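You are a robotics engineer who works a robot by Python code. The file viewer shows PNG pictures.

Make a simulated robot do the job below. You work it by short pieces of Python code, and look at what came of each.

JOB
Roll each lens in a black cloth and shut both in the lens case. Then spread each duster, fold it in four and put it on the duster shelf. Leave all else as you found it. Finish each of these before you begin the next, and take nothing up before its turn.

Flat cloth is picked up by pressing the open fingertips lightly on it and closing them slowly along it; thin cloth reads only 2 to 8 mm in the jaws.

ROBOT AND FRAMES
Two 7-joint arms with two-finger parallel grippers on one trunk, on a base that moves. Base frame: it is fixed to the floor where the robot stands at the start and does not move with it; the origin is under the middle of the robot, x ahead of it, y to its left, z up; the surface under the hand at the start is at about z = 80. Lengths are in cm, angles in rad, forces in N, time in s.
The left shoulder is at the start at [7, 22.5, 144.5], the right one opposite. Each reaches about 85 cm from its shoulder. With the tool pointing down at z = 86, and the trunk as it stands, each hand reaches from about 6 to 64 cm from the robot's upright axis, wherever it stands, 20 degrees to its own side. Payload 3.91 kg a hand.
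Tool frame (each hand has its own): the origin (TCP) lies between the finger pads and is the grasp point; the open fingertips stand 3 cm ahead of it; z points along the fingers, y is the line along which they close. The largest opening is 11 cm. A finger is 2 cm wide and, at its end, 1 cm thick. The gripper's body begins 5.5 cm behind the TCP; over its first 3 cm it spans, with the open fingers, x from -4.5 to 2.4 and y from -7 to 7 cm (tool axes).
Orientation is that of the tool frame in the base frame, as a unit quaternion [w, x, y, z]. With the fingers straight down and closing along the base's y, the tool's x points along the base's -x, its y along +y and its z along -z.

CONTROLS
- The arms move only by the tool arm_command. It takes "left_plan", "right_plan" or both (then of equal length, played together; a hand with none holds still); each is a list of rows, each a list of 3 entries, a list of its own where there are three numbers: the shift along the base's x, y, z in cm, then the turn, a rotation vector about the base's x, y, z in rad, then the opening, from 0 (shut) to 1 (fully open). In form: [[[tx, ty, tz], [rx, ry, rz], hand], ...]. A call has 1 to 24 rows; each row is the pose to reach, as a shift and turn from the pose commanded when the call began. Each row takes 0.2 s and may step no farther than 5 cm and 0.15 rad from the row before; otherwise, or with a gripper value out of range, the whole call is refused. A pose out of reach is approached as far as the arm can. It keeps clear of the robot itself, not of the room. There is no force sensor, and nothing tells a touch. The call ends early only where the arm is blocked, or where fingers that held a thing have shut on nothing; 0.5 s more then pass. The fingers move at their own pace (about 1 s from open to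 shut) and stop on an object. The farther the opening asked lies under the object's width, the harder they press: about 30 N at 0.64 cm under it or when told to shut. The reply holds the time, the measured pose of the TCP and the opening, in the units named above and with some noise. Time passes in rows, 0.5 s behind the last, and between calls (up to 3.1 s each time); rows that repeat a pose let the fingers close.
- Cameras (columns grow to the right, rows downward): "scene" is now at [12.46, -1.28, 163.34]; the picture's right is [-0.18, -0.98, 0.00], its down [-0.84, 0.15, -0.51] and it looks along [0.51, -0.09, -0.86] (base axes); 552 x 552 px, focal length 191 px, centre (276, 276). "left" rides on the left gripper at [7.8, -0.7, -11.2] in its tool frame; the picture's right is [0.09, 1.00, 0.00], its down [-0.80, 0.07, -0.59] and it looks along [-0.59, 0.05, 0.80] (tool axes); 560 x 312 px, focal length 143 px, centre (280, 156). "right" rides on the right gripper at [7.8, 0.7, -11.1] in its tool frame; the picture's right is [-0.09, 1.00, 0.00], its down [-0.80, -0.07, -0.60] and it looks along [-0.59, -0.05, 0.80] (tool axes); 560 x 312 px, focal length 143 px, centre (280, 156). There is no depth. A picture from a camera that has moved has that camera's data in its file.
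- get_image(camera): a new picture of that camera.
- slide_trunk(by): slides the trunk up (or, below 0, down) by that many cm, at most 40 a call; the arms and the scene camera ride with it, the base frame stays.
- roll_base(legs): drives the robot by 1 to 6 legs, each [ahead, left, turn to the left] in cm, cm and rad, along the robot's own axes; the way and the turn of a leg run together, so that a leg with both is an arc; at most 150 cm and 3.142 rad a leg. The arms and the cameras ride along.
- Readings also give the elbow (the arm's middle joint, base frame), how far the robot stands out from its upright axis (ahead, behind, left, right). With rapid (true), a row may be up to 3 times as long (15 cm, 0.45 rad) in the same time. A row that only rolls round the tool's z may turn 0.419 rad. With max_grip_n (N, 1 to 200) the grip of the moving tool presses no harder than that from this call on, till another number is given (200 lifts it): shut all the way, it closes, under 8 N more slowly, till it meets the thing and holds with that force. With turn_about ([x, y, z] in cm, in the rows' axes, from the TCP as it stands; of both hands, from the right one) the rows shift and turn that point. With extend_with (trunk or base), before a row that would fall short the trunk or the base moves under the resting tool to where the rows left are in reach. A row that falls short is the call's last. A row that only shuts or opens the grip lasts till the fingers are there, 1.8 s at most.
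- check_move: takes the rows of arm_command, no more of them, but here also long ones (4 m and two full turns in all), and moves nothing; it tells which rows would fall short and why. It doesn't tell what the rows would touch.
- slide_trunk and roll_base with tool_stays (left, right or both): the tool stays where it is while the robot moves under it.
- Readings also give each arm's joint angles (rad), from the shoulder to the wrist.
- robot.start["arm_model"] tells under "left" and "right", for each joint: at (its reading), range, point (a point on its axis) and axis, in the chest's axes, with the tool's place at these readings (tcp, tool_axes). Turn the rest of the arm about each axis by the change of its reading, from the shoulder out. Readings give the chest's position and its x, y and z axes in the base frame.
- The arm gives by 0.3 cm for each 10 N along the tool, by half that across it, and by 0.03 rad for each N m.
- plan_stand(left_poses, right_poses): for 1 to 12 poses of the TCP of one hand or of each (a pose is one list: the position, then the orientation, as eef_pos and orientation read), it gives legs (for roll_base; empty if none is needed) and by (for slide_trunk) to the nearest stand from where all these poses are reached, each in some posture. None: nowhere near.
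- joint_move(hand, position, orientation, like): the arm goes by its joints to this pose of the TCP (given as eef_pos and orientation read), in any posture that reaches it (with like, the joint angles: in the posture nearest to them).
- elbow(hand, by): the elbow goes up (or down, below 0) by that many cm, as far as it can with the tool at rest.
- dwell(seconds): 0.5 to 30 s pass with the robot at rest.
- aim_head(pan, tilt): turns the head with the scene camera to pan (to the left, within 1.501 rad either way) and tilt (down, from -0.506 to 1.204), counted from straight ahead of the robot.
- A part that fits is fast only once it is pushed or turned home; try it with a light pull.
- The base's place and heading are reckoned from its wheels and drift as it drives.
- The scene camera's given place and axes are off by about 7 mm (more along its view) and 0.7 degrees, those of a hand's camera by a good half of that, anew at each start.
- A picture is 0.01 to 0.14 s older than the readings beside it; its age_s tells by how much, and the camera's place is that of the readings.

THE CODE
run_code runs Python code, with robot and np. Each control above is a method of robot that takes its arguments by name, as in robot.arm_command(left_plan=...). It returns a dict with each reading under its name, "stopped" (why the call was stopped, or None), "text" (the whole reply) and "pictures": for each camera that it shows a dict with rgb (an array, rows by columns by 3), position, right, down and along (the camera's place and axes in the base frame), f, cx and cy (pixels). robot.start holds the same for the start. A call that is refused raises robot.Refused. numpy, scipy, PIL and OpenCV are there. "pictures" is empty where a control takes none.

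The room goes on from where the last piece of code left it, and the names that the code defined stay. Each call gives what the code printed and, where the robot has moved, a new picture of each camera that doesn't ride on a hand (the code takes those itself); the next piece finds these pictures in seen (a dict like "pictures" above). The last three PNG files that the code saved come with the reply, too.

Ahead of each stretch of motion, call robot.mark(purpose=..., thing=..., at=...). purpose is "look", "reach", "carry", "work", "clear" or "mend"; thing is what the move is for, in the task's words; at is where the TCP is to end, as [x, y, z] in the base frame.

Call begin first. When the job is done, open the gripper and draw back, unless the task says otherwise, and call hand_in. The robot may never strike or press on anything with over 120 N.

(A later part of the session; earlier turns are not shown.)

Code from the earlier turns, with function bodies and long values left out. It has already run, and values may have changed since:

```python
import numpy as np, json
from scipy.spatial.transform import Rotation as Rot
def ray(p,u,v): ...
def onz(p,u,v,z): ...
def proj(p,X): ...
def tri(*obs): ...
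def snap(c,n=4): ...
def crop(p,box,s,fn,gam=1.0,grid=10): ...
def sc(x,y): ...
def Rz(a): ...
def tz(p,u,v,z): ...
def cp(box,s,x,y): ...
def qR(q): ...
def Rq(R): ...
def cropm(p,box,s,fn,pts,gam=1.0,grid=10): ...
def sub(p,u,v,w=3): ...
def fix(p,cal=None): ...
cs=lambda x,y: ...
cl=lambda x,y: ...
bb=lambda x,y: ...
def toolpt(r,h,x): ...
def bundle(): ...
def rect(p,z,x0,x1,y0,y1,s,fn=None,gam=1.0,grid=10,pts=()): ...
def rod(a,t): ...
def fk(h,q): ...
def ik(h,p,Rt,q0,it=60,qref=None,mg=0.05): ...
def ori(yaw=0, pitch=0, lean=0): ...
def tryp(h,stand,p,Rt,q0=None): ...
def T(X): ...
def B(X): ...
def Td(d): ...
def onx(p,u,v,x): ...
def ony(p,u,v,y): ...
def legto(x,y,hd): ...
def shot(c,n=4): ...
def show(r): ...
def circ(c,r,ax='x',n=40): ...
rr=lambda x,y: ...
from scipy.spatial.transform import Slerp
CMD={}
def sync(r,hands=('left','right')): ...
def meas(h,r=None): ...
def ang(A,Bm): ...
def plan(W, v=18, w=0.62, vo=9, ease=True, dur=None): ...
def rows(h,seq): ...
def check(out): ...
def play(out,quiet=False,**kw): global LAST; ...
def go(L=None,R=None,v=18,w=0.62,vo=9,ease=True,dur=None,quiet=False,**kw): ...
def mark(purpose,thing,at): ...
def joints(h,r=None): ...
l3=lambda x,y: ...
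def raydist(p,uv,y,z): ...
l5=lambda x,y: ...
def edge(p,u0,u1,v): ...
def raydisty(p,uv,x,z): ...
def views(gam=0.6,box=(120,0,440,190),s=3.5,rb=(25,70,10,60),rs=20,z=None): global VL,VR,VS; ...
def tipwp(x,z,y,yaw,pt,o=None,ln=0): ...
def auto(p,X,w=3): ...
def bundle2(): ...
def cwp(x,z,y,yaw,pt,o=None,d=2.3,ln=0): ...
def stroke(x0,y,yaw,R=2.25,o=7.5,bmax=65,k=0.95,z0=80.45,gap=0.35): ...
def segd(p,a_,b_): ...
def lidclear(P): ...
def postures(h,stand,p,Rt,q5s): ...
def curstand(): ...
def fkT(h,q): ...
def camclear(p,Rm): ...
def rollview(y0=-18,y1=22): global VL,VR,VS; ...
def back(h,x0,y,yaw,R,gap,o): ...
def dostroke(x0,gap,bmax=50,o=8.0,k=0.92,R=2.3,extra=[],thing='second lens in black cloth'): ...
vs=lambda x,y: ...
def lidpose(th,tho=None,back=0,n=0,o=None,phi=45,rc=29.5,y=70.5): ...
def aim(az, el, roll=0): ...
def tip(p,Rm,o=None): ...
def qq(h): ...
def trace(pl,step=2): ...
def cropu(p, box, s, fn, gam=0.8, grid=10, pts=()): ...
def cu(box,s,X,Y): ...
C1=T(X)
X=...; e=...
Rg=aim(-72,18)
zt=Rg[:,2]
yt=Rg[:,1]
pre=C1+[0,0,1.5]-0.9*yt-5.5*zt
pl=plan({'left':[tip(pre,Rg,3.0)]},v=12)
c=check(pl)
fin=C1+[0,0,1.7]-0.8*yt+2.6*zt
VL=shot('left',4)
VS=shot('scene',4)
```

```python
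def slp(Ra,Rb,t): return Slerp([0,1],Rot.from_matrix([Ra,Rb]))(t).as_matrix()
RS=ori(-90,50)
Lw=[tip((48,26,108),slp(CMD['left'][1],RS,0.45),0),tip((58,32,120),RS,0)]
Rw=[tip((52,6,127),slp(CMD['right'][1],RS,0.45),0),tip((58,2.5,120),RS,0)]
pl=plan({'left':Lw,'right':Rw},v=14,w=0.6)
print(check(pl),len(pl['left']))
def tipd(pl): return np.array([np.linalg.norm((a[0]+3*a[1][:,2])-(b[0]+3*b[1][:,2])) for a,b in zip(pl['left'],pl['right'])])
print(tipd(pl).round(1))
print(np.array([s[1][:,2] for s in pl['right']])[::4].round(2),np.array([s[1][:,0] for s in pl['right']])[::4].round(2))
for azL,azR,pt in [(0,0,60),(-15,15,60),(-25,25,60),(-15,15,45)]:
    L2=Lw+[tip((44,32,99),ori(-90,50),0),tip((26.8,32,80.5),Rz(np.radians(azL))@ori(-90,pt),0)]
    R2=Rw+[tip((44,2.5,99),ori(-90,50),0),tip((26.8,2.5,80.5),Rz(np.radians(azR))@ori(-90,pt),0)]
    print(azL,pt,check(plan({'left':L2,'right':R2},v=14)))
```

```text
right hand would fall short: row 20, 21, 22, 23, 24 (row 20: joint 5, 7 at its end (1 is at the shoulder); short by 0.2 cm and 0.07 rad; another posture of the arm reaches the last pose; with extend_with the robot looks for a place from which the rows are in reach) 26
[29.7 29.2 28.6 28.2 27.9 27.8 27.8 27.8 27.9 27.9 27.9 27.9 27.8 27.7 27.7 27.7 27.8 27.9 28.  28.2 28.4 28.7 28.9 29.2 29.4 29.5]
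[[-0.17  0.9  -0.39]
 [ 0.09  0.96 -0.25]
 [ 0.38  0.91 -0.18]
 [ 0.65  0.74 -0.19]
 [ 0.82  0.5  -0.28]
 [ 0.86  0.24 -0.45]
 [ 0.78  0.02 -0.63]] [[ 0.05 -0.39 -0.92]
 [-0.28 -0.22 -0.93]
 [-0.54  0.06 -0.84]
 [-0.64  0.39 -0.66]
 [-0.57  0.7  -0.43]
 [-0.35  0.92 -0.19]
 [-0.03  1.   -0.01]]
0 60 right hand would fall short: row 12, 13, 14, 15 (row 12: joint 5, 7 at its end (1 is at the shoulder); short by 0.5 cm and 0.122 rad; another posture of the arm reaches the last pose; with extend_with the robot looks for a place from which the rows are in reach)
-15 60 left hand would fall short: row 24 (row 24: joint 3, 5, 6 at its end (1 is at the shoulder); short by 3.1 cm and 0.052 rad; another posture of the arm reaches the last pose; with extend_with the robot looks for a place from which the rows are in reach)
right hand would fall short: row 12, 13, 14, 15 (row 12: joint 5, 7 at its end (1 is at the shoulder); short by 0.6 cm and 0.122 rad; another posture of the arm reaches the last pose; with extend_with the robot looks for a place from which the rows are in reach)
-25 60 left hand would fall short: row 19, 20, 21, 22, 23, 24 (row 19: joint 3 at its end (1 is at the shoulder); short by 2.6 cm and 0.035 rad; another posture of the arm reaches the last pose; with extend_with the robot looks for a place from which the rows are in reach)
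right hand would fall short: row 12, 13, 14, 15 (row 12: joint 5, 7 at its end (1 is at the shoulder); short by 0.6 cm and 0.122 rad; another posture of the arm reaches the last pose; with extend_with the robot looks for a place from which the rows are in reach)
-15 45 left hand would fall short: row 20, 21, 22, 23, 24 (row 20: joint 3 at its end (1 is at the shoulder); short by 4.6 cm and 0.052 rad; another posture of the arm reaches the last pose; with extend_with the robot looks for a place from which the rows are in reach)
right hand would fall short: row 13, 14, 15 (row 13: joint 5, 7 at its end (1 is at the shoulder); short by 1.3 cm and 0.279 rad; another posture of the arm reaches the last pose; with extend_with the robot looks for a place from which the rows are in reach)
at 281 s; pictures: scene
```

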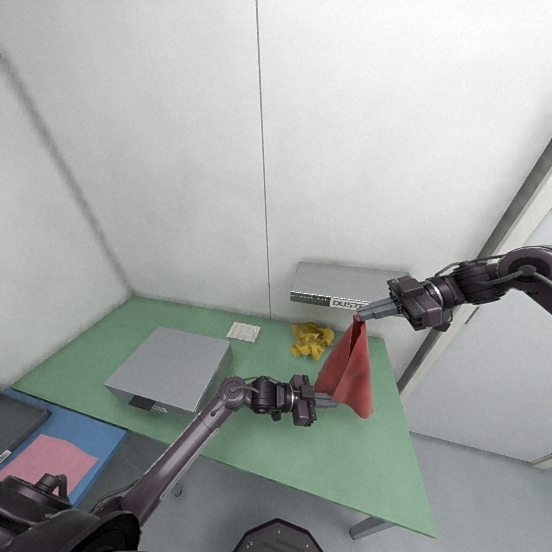

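```python
for nm,Rm1,Rf in [('a',aim(35,25),ori(-90,50)),('b',aim(30,35),ori(-70,50)),('c',aim(40,30),ori(-50,50)),('d',aim(20,20),ori(-90,60))]:
    Rw=[tip((53,5,126),Rm1,0),tip((58,2.5,120),Rf,0)]
    pl=plan({'left':Lw,'right':Rw},v=14,w=0.6)
    print(nm,len(pl['left']),check(pl),tipd(pl).max().round(1))
    L2=Lw+[tip((44,32,99),ori(-90,50),0),tip((26.8,32,80.5),ori(-90,60),0)]
    R2=Rw+[tip((44,2.5,99),ori(-80,50),0),tip((26.8,2.5,80.5),ori(-90,60),0)]
    print('   ',check(plan({'left':L2,'right':R2},v=14)))
```

```text
a 29 right hand would fall short: row 19, 20, 21, 22, 23, 24 (row 19: joint 5, 7 at its end (1 is at the shoulder); short by 0.3 cm and 0.122 rad; another posture of the arm reaches the last pose; with extend_with the robot looks for a place from which the rows are in reach) 29.6
    right hand would fall short: row 12, 13, 14, 15, 16 (row 12: joint 5, 7 at its end (1 is at the shoulder); short by 0.9 cm and 0.262 rad; another posture of the arm reaches the last pose; with extend_with the robot looks for a place from which the rows are in reach)
b 26 right hand would fall short: row 19, 20, 21, 22, 23, 24 (row 19: joint 5, 7 at its end (1 is at the shoulder); short by 0.8 cm and 0.192 rad; another posture of the arm reaches the last pose; with extend_with the robot looks for a place from which the rows are in reach) 29.6
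    right hand would fall short: row 11, 12, 13, 14, 15, 16, 17 (row 11: joint 5, 7 at its end (1 is at the shoulder); short by 0.4 cm and 0.105 rad; another posture of the arm reaches the last pose; with extend_with the robot looks for a place from which the rows are in reach)
c 23 right hand would fall short: row 20, 21, 22, 23 (row 20: joint 5, 7 at its end (1 is at the shoulder); short by 0.4 cm and 0.087 rad; another posture of the arm reaches the last pose; with extend_with the robot looks for a place from which the rows are in reach) 29.6
    right hand would fall short: row 12, 13, 14, 15, 16 (row 12: joint 5, 7 at its end (1 is at the shoulder); short by 0.6 cm and 0.122 rad; another posture of the arm reaches the last pose; with extend_with the robot looks for a place from which the rows are in reach)
d 29 every row is in reach 29.7
    every row is in reach
at 281 s; pictures: scene
```

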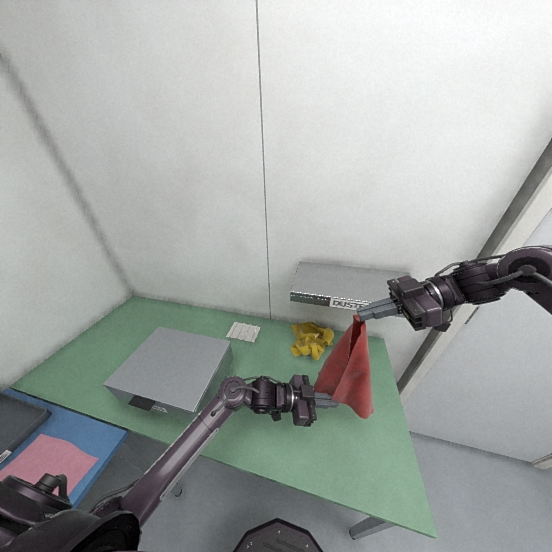

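```python
RS=ori(-90,60)
Lw=[tip((48,26,108),slp(CMD['left'][1],RS,0.45),0),tip((58,32,120),RS,0)]
Rw=[tip((53,5.5,126),aim(25,20)@Rz(np.radians(14)),0),tip((58,2.5,120),RS,0)]
print(ang(CMD['right'][1],Rw[0][1]),ang(Rw[0][1],RS),ang(aim(25,20),RS))
pl=plan({'left':Lw,'right':Rw},v=14,w=0.72)
c=check(pl);print(len(pl['left']),c,tipd(pl).max())
if c.startswith('every'):
    mark('work','spread red duster',Lw[-1][0])
    play(pl)
    VL=shot('left',3);VR=shot('right',3);VS=shot('scene',3)
    crop(VL,(0,0,560,200),2,'a.png',gam=0.7,grid=20);crop(VR,(0,0,560,200),2,'b.png',gam=0.7,grid=20);crop(VS,(200,260,440,440),4.5,'c.png',gam=0.8,grid=20)
```

```text
1.4518616752403142 1.5623439142841784 1.796349872475595
23 every row is in reach 29.68309928101476
left [ 55.49  31.9  121.5 ] err [ 0.09 -0.1   0.  ] aerr 0.003 w 0.19 q [ 1.07  0.79 -0.89  2.16 -1.46 -1.09  0.93] elb [ 27.75  59.68 125.5 ]
right [ 55.41   2.41 121.43] err [ 0.01 -0.09 -0.07] aerr 0.000 w 0.19 q [ 0.35  0.36 -0.26  2.23 -0.69 -1.42  2.68] elb [ 18.51 -15.39 109.1 ]
t 286.9 chest 135.01 rows 23
at 288 s; pictures: scene, a.png, b.png, c.png
```

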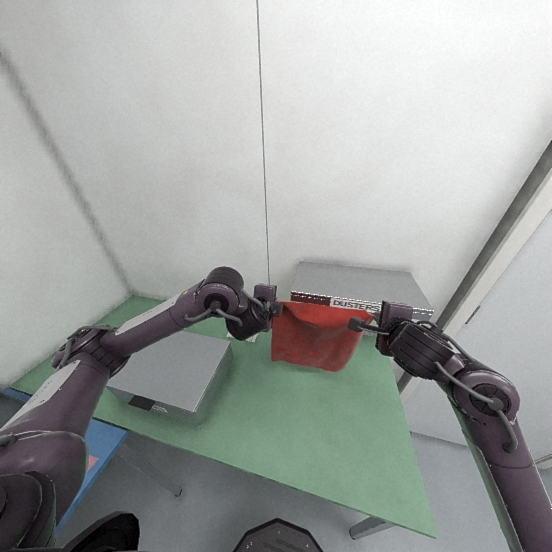

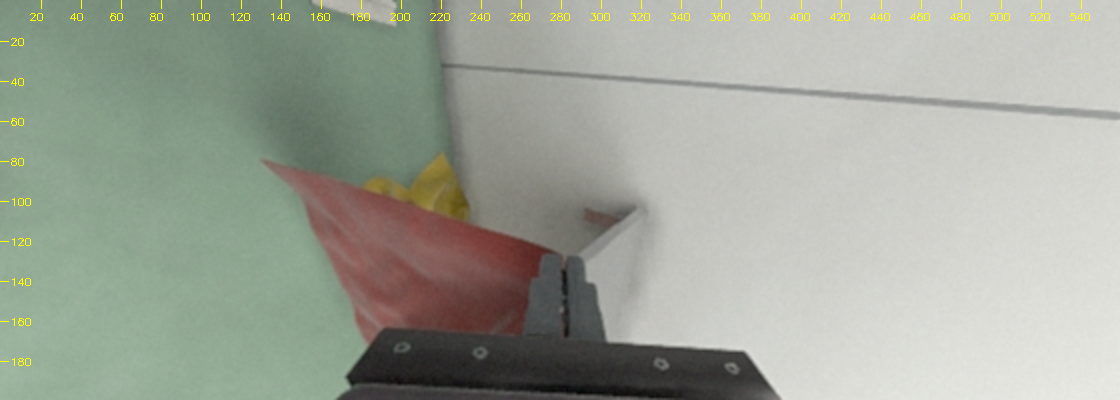

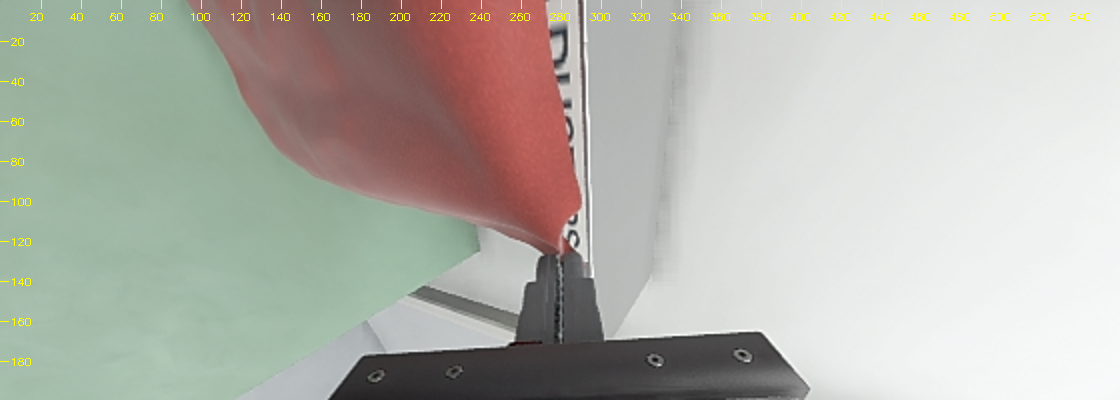

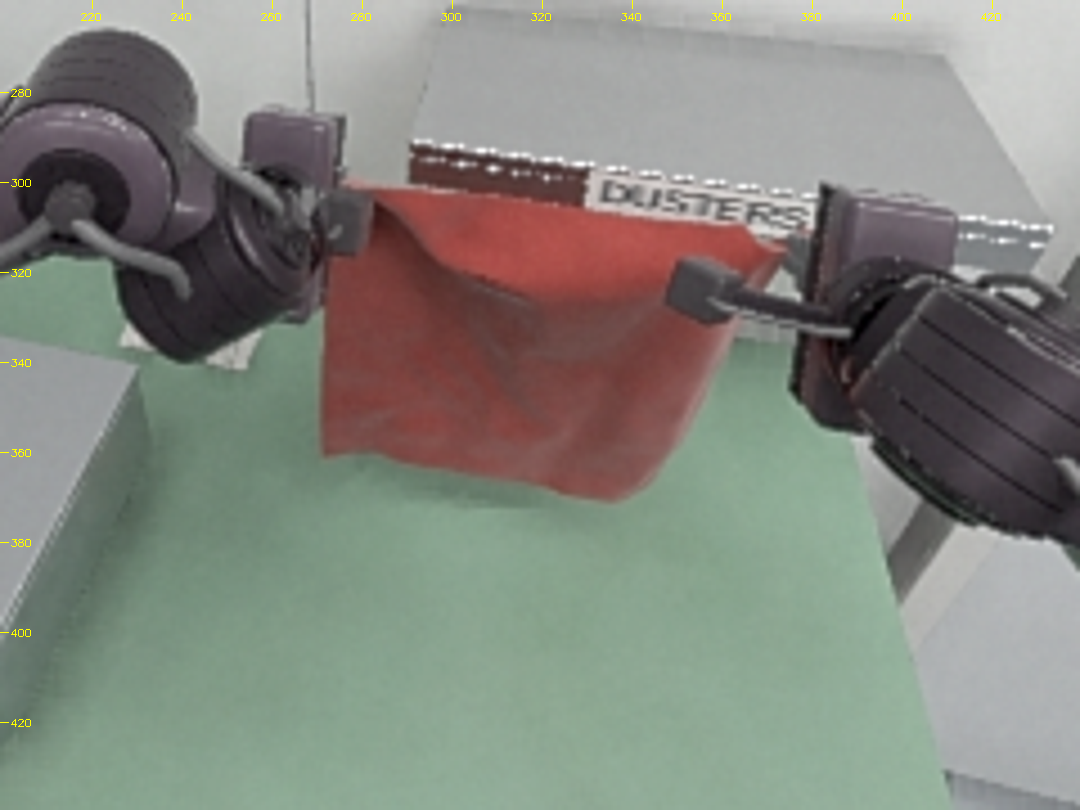

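```python
LAST=robot.dwell(seconds=0.5)
VL=shot('left',4);VR=shot('right',4);VS=shot('scene',5)
crop(VL,(100,50,320,190),5,'a.png',gam=0.7,grid=20);crop(VR,(80,0,320,170),5,'b.png',gam=0.7,grid=20);crop(VS,(260,285,400,390),8,'c.png',gam=0.9,grid=20)
```

```text
at 289 s; pictures: scene, a.png, b.png, c.png
```

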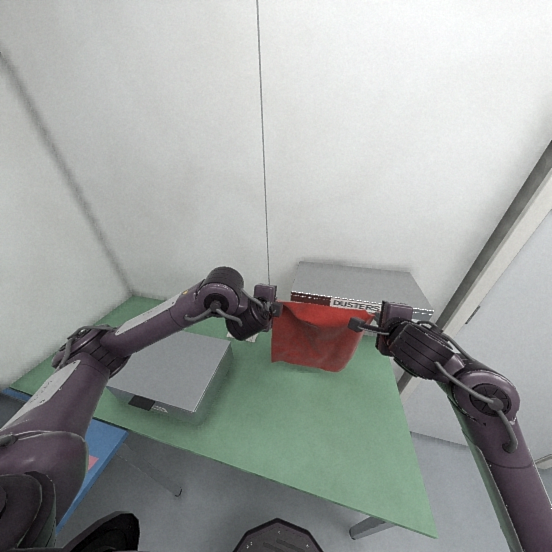

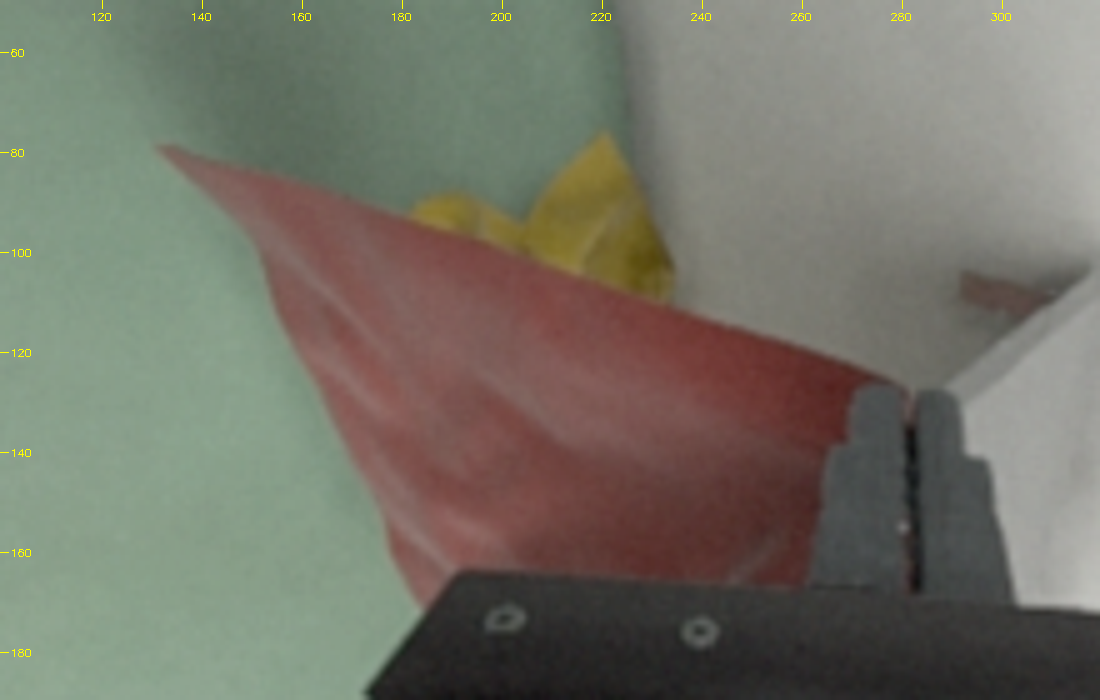

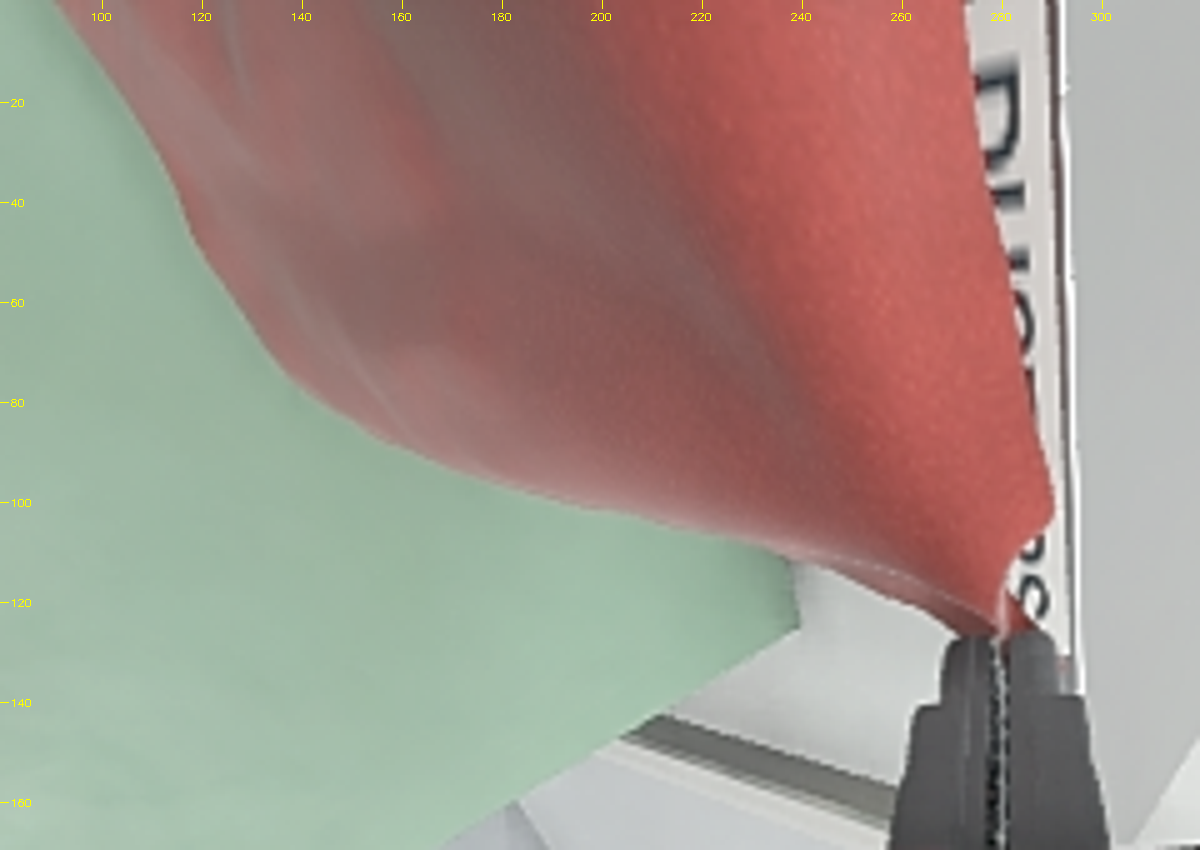

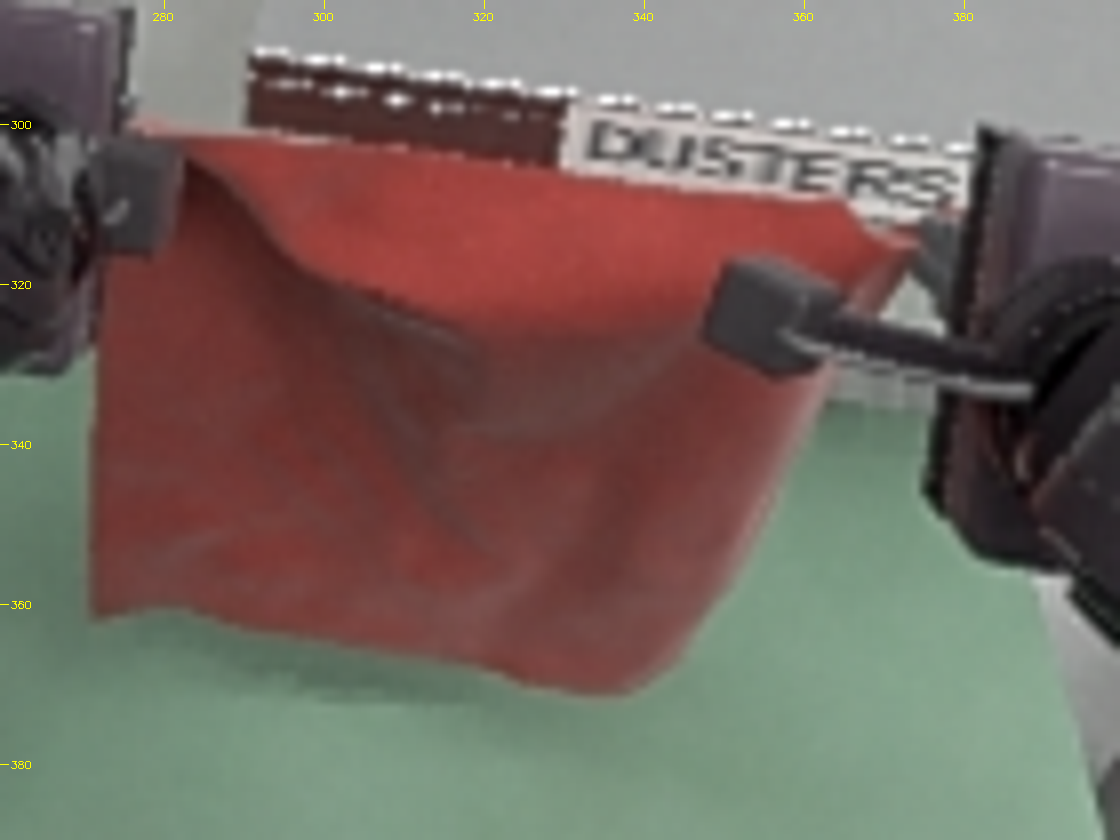

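```python
X,e=tri((VL,130.5,78.5),(VS,271,361.5));D=T(X);print(D,e)
pl_,Rl_,_=meas('left');tl=pl_+3*Rl_[:,2];print(tl,np.linalg.norm(D-tl))
X,e=tri((VR,290.5,102),(VS,365,309.5));print('kink',T(X),e)
for a,b in [((137,75),(337,371)),((117,45),(320,368)),((160,90),(344,366))]:
    X,e=tri((VR,*a),(VS,*b));print(T(X),e)
rect(VS,80,20,70,-20,55,14,'a.png',gam=0.9,grid=5)
```

```text
[56.54 33.45 89.39] [array([0.3, 0.2]), array([-0.1,  0.1])]
[ 58.07  31.91 120.  ] 30.686318266002946
kink [ 58.37   6.01 121.12] [array([ 0. , -0.2]), array([0.1, 0. ])]
[58.43  8.66 89.84] [array([0. , 0.1]), array([-0.1, -0. ])]
[59.43 13.93 87.1 ] [array([-0.2, -5. ]), array([1.7, 1.4])]
[60.49  5.96 90.58] [array([-0.3, -1.4]), array([0.7, 0.3])]
at 289 s; pictures: a.png
```

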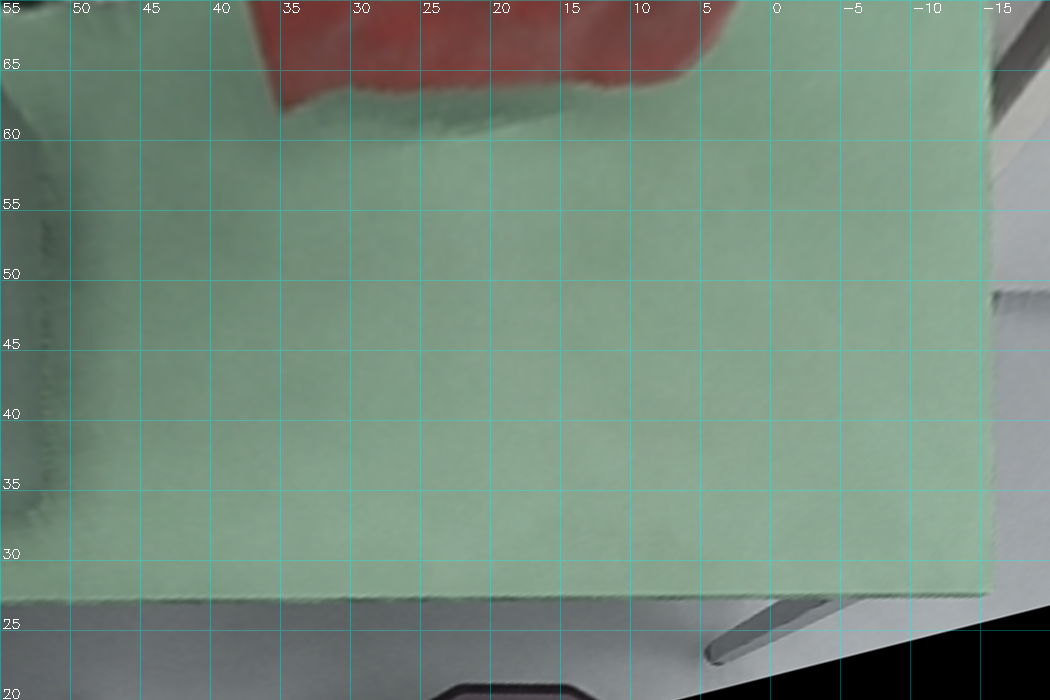

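```python
path=[(57,112),(49,103),(37.5,91.5),(28.5,83)]
Lw=[tip((x,32.2,z),RS,0) for x,z in path];Rw=[tip((x+0.2,2.0,z),RS,0) for x,z in path]
pl=plan({'left':Lw,'right':Rw},v=14)
c=check(pl);print(len(pl['left']),c)
if c.startswith('every'):
    mark('work','spread red duster',Lw[-1][0])
    play(pl)
    VL=shot('left',3);VR=shot('right',3);VS=shot('scene',4)
    crop(VL,(160,40,400,190),4.5,'a.png',gam=0.7,grid=20);crop(VR,(160,0,400,180),4.5,'b.png',gam=0.7,grid=20);rect(VS,80,18,70,-10,45,18,'c.png',gam=0.9,grid=5)
```

```text
20 every row is in reach
left [25.94 32.13 84.54] err [ 0.04 -0.07  0.04] aerr 0.007 w 0.19 q [-0.27  0.69 -1.4   1.78  1.28 -0.27 -1.08] elb [  1.52  57.18 111.4 ]
right [26.09  2.   84.47] err [-0.01  0.   -0.03] aerr 0.000 w 0.19 q [-0.31  0.68 -1.32  1.79  1.23 -0.24  2.05] elb [  0.08 -22.73 111.6 ]
t 294.4 chest 135.09 rows 20
at 295 s; pictures: scene, a.png, b.png, c.png
```

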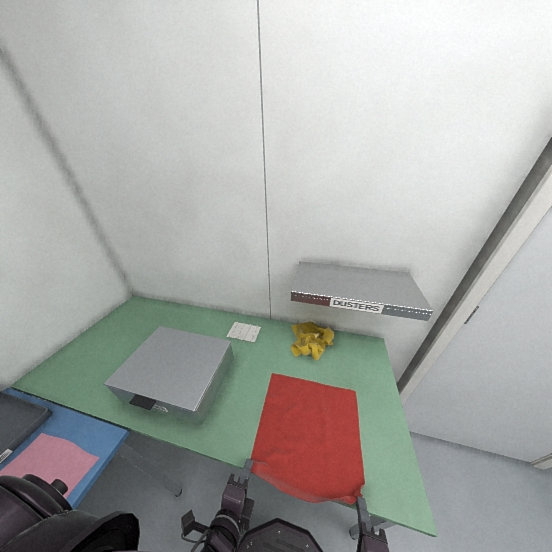

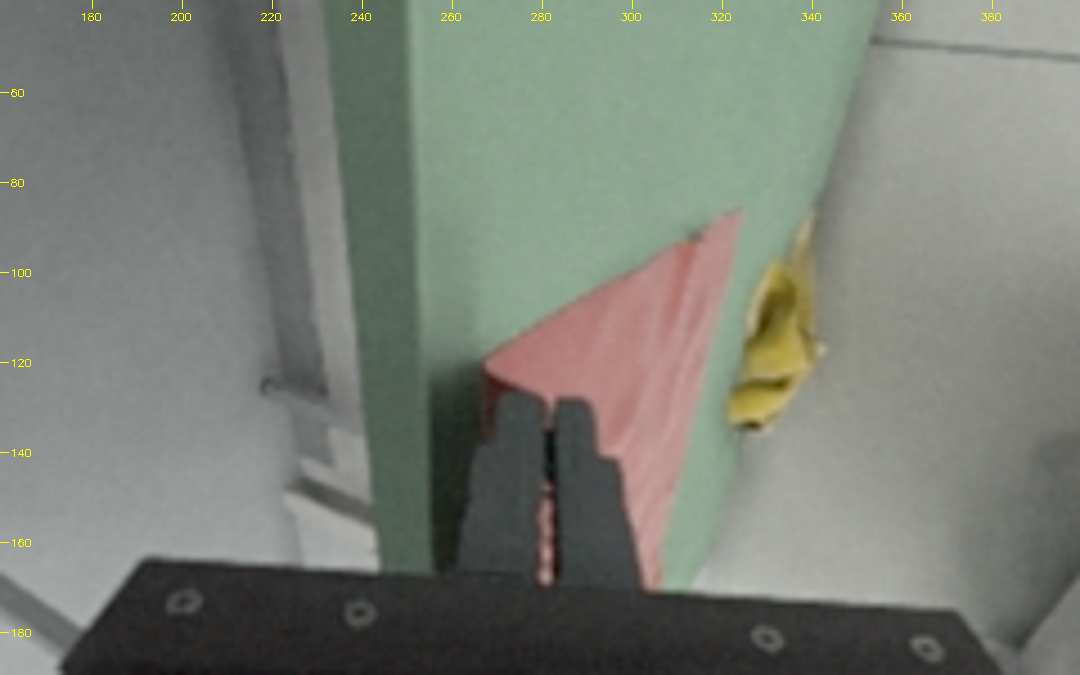

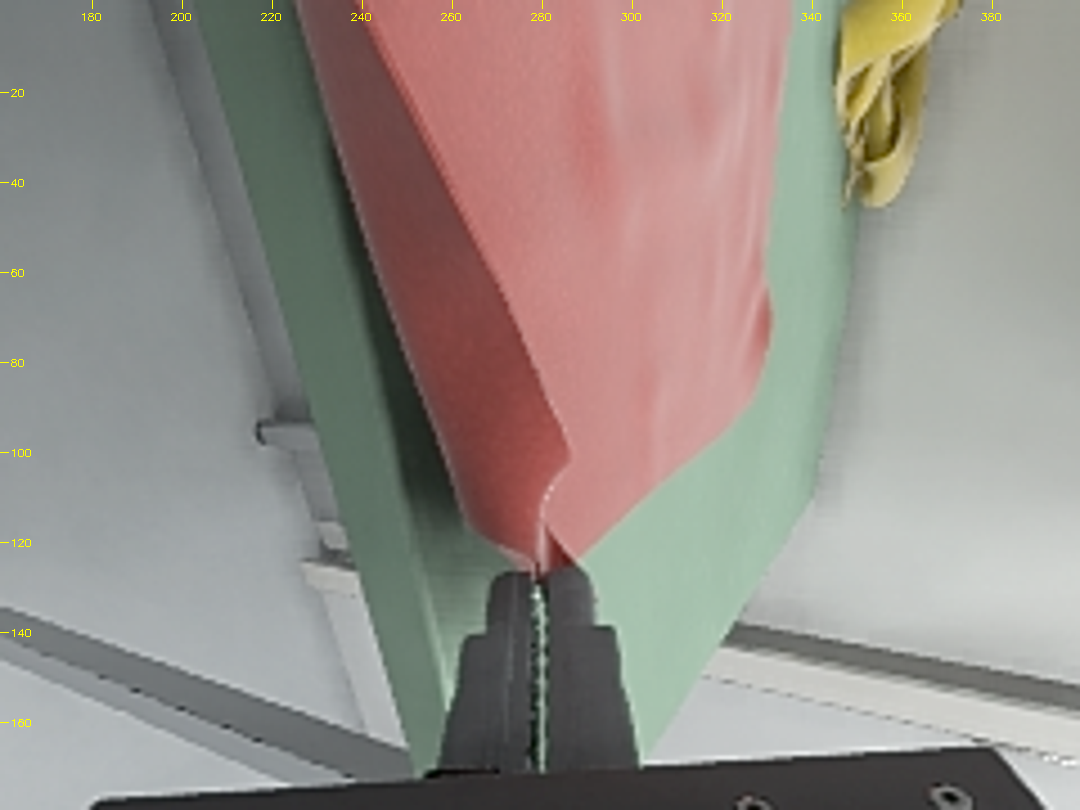

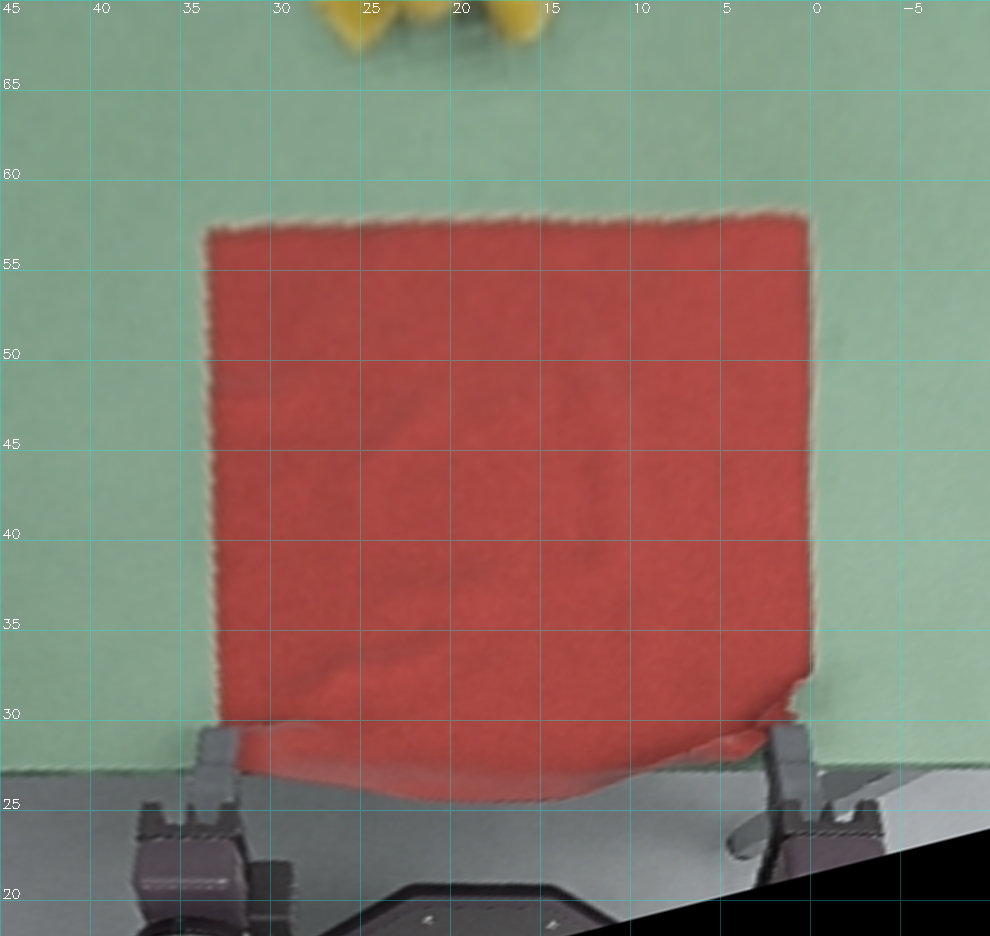

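```python
ny=RS[:,1];print(ny)
tL=np.array([25.7,32.3,80.3]);tR=np.array([26.8,1.7,80.4])
mark('work','spread red duster',tL)
go(L=[tip(tL,RS,0)],R=[tip(tR,RS,0)],v=6)
VL=shot('left',3);VR=shot('right',3);VS=shot('scene',4)
crop(VL,(200,60,360,180),6,'a.png',gam=0.7,grid=20);crop(VR,(200,20,360,170),6,'b.png',gam=0.7,grid=20);rect(VS,80,18,62,-8,42,18,'c.png',gam=0.9,grid=5)
```

```text
[0.5  0.   0.87]
left [23.13 32.24 81.82] err [ 0.03 -0.06  0.02] aerr 0.005 w 0.19 q [-0.35  0.63 -1.34  1.67  1.26 -0.17 -1.03] elb [ -0.84  55.85 111.1 ]
right [24.14  1.68 81.89] err [-0.06 -0.02 -0.01] aerr 0.003 w 0.19 q [-0.34  0.65 -1.33  1.68  1.23 -0.18  2.12] elb [ -0.75 -21.9  111.2 ]
t 296.2 chest 135.04 rows 6
at 296 s; pictures: scene, a.png, b.png, c.png
```

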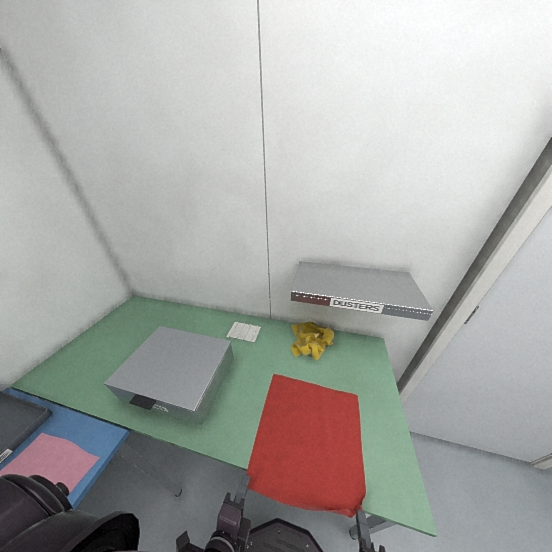

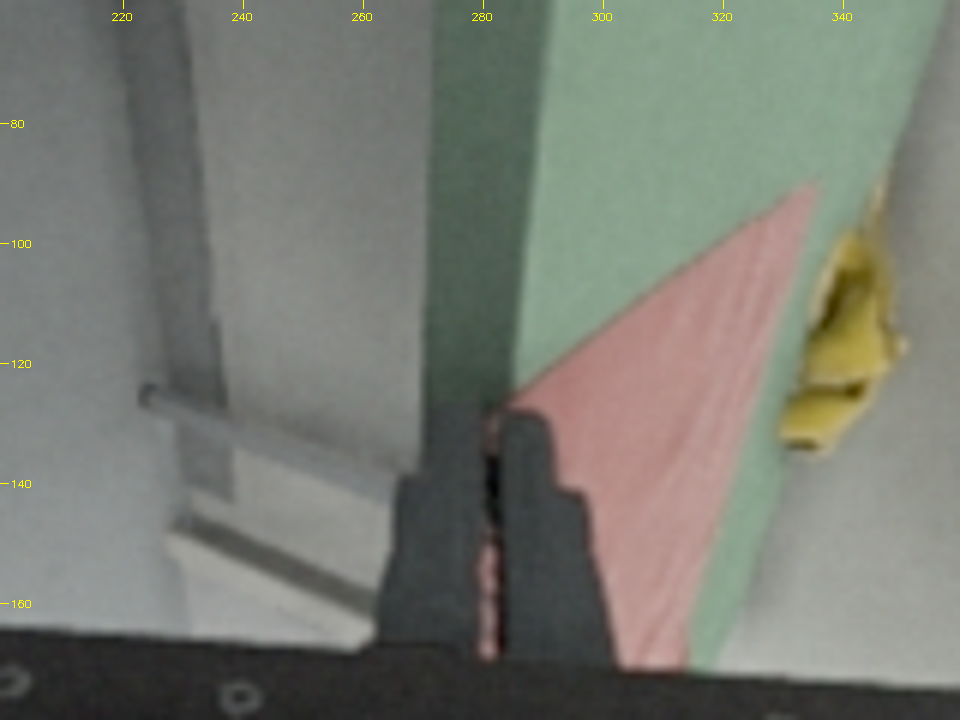

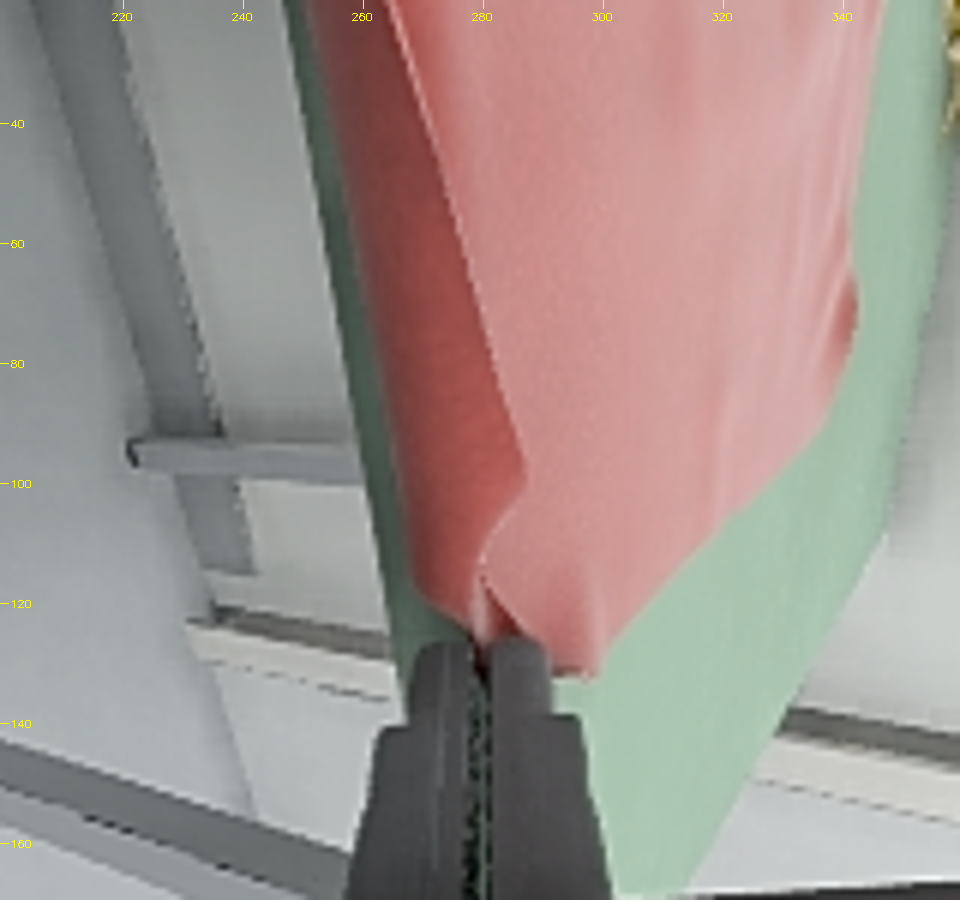

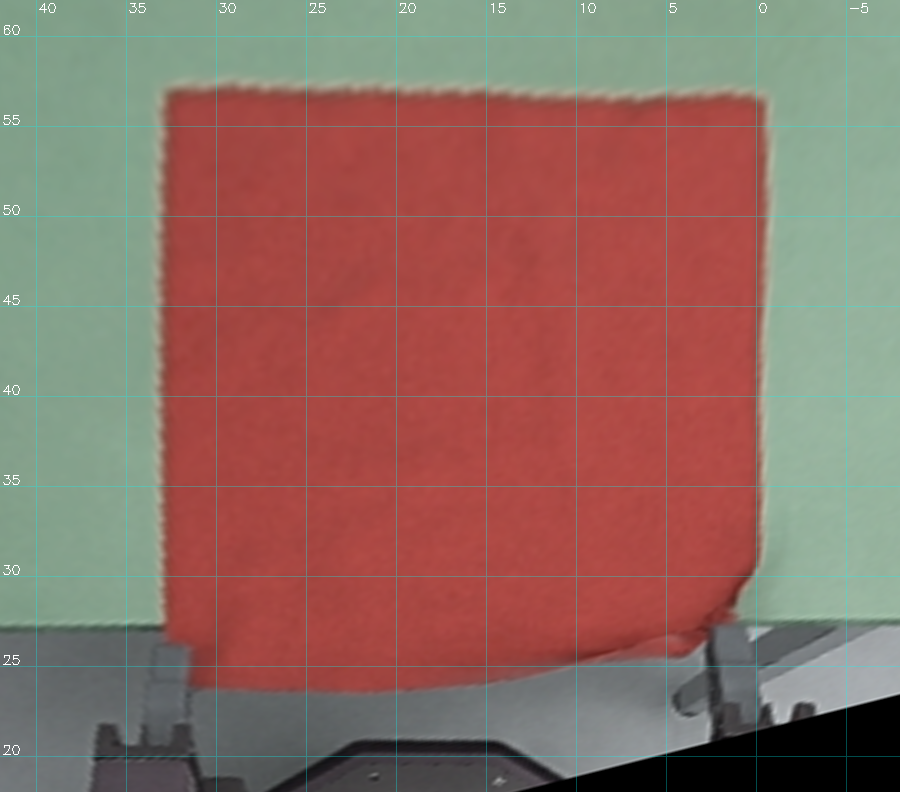

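```python
mark('clear','spread red duster',tR+1.3*ny)
go(L=[tip(tL+1.1*ny,RS,2.6)],R=[tip(tR+1.3*ny,RS,3.4)],dur=[0.8],ease=False)
LAST=robot.dwell(seconds=0.7)
VL=shot('left',3);VR=shot('right',4);VS=shot('scene',4)
crop(VL,(200,60,360,180),6,'a.png',gam=0.7,grid=20);crop(VR,(200,20,360,170),6,'b.png',gam=0.7,grid=20);rect(VS,80,18,62,-8,42,18,'c.png',gam=0.9,grid=5)
```

```text
left [23.65 32.29 82.83] err [-0.   -0.01  0.08] aerr 0.006 w 2.59 q [-0.35  0.65 -1.34  1.72  1.26 -0.19 -1.05] elb [ -0.65  56.38 111.4 ]
right [24.83  1.69 82.98] err [-0.02 -0.01 -0.05] aerr 0.002 w 3.39 q [-0.33  0.67 -1.32  1.74  1.23 -0.2   2.09] elb [ -0.54 -22.35 111.5 ]
t 297.5 chest 135.04 rows 4
at 298 s; pictures: scene, a.png, b.png, c.png
```

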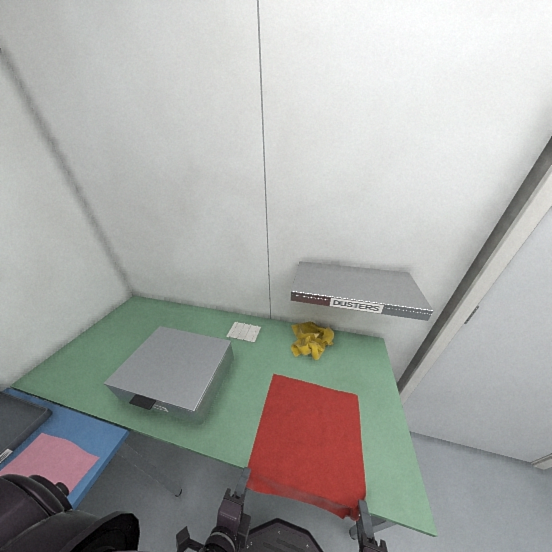

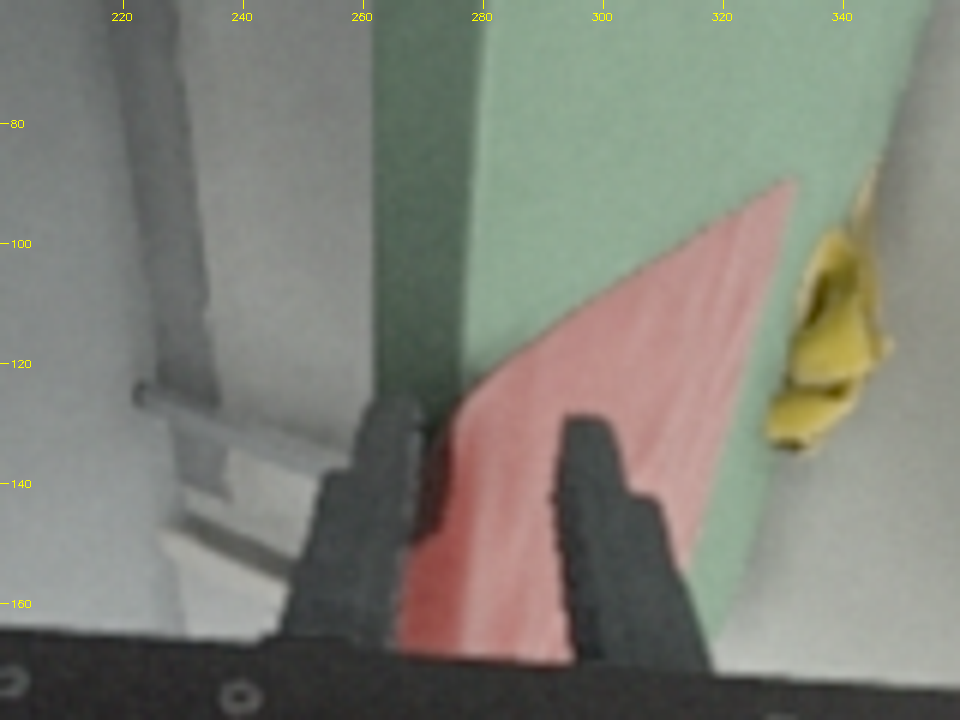

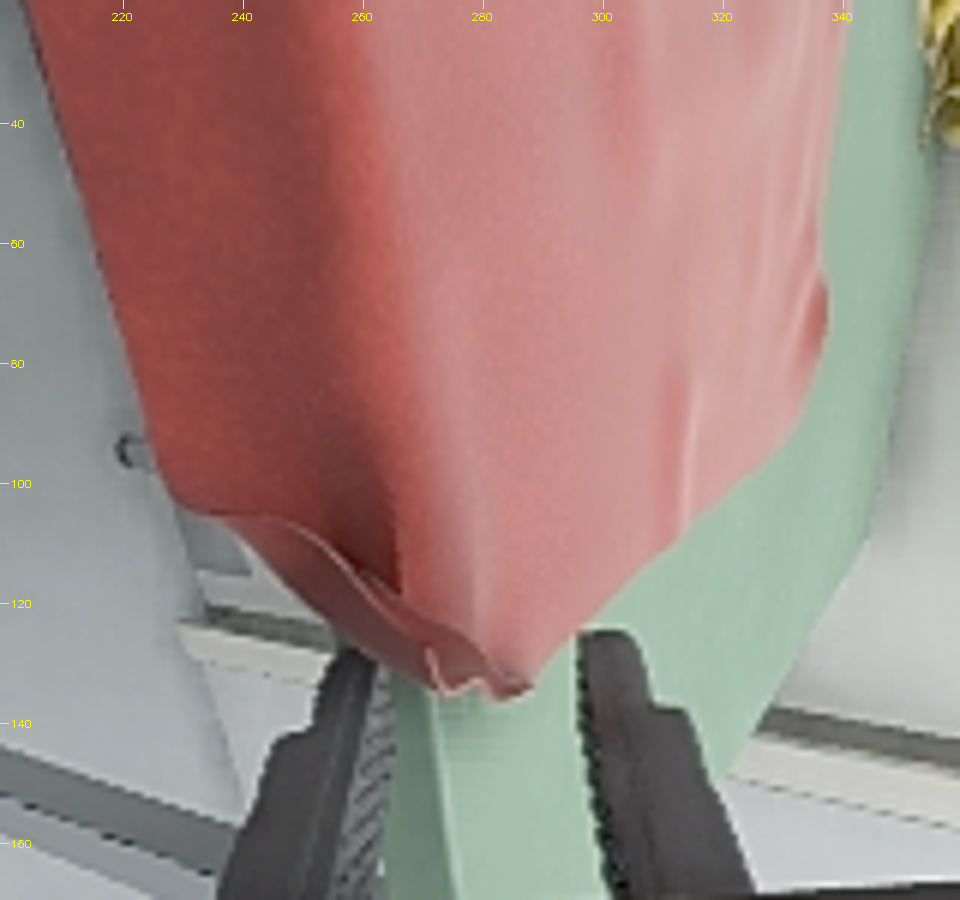

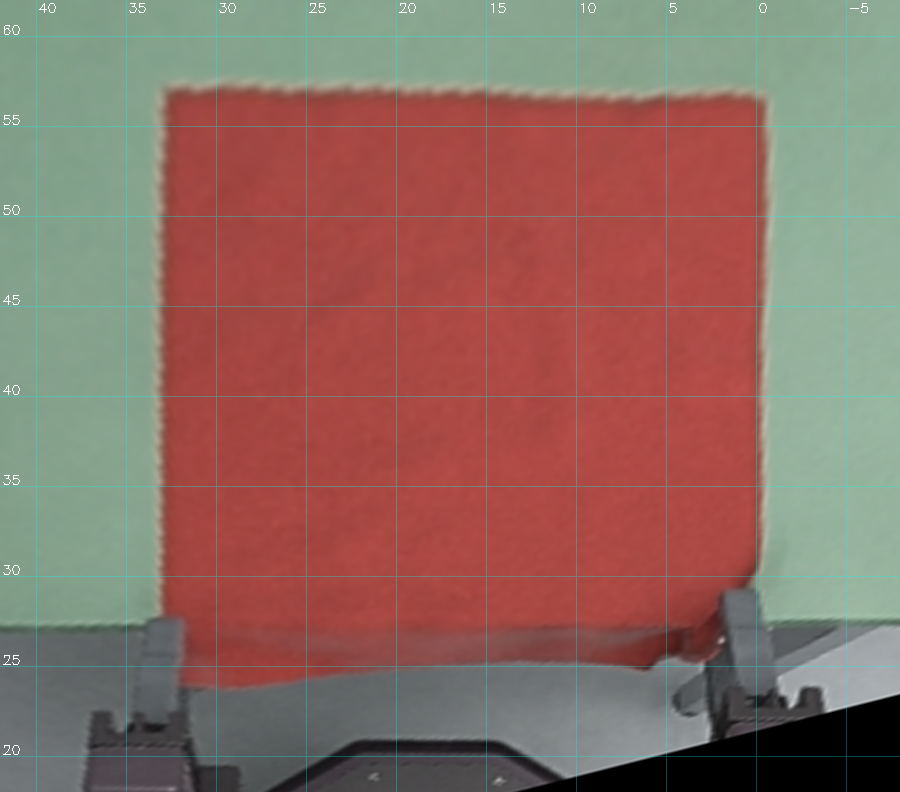

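```python
VR=shot('right',12);VS=shot('scene',12)
crop(VR,(220,90,310,150),13,'b.png',gam=0.8,grid=10);crop(VS,(325,480,385,535),16,'c.png',gam=0.7,grid=10)
print(T(VR['position']),T(VS['position']))
```

```text
[15.37  9.2  89.1 ] [ 14.13  19.66 158.13]
at 298 s; pictures: b.png, c.png
```

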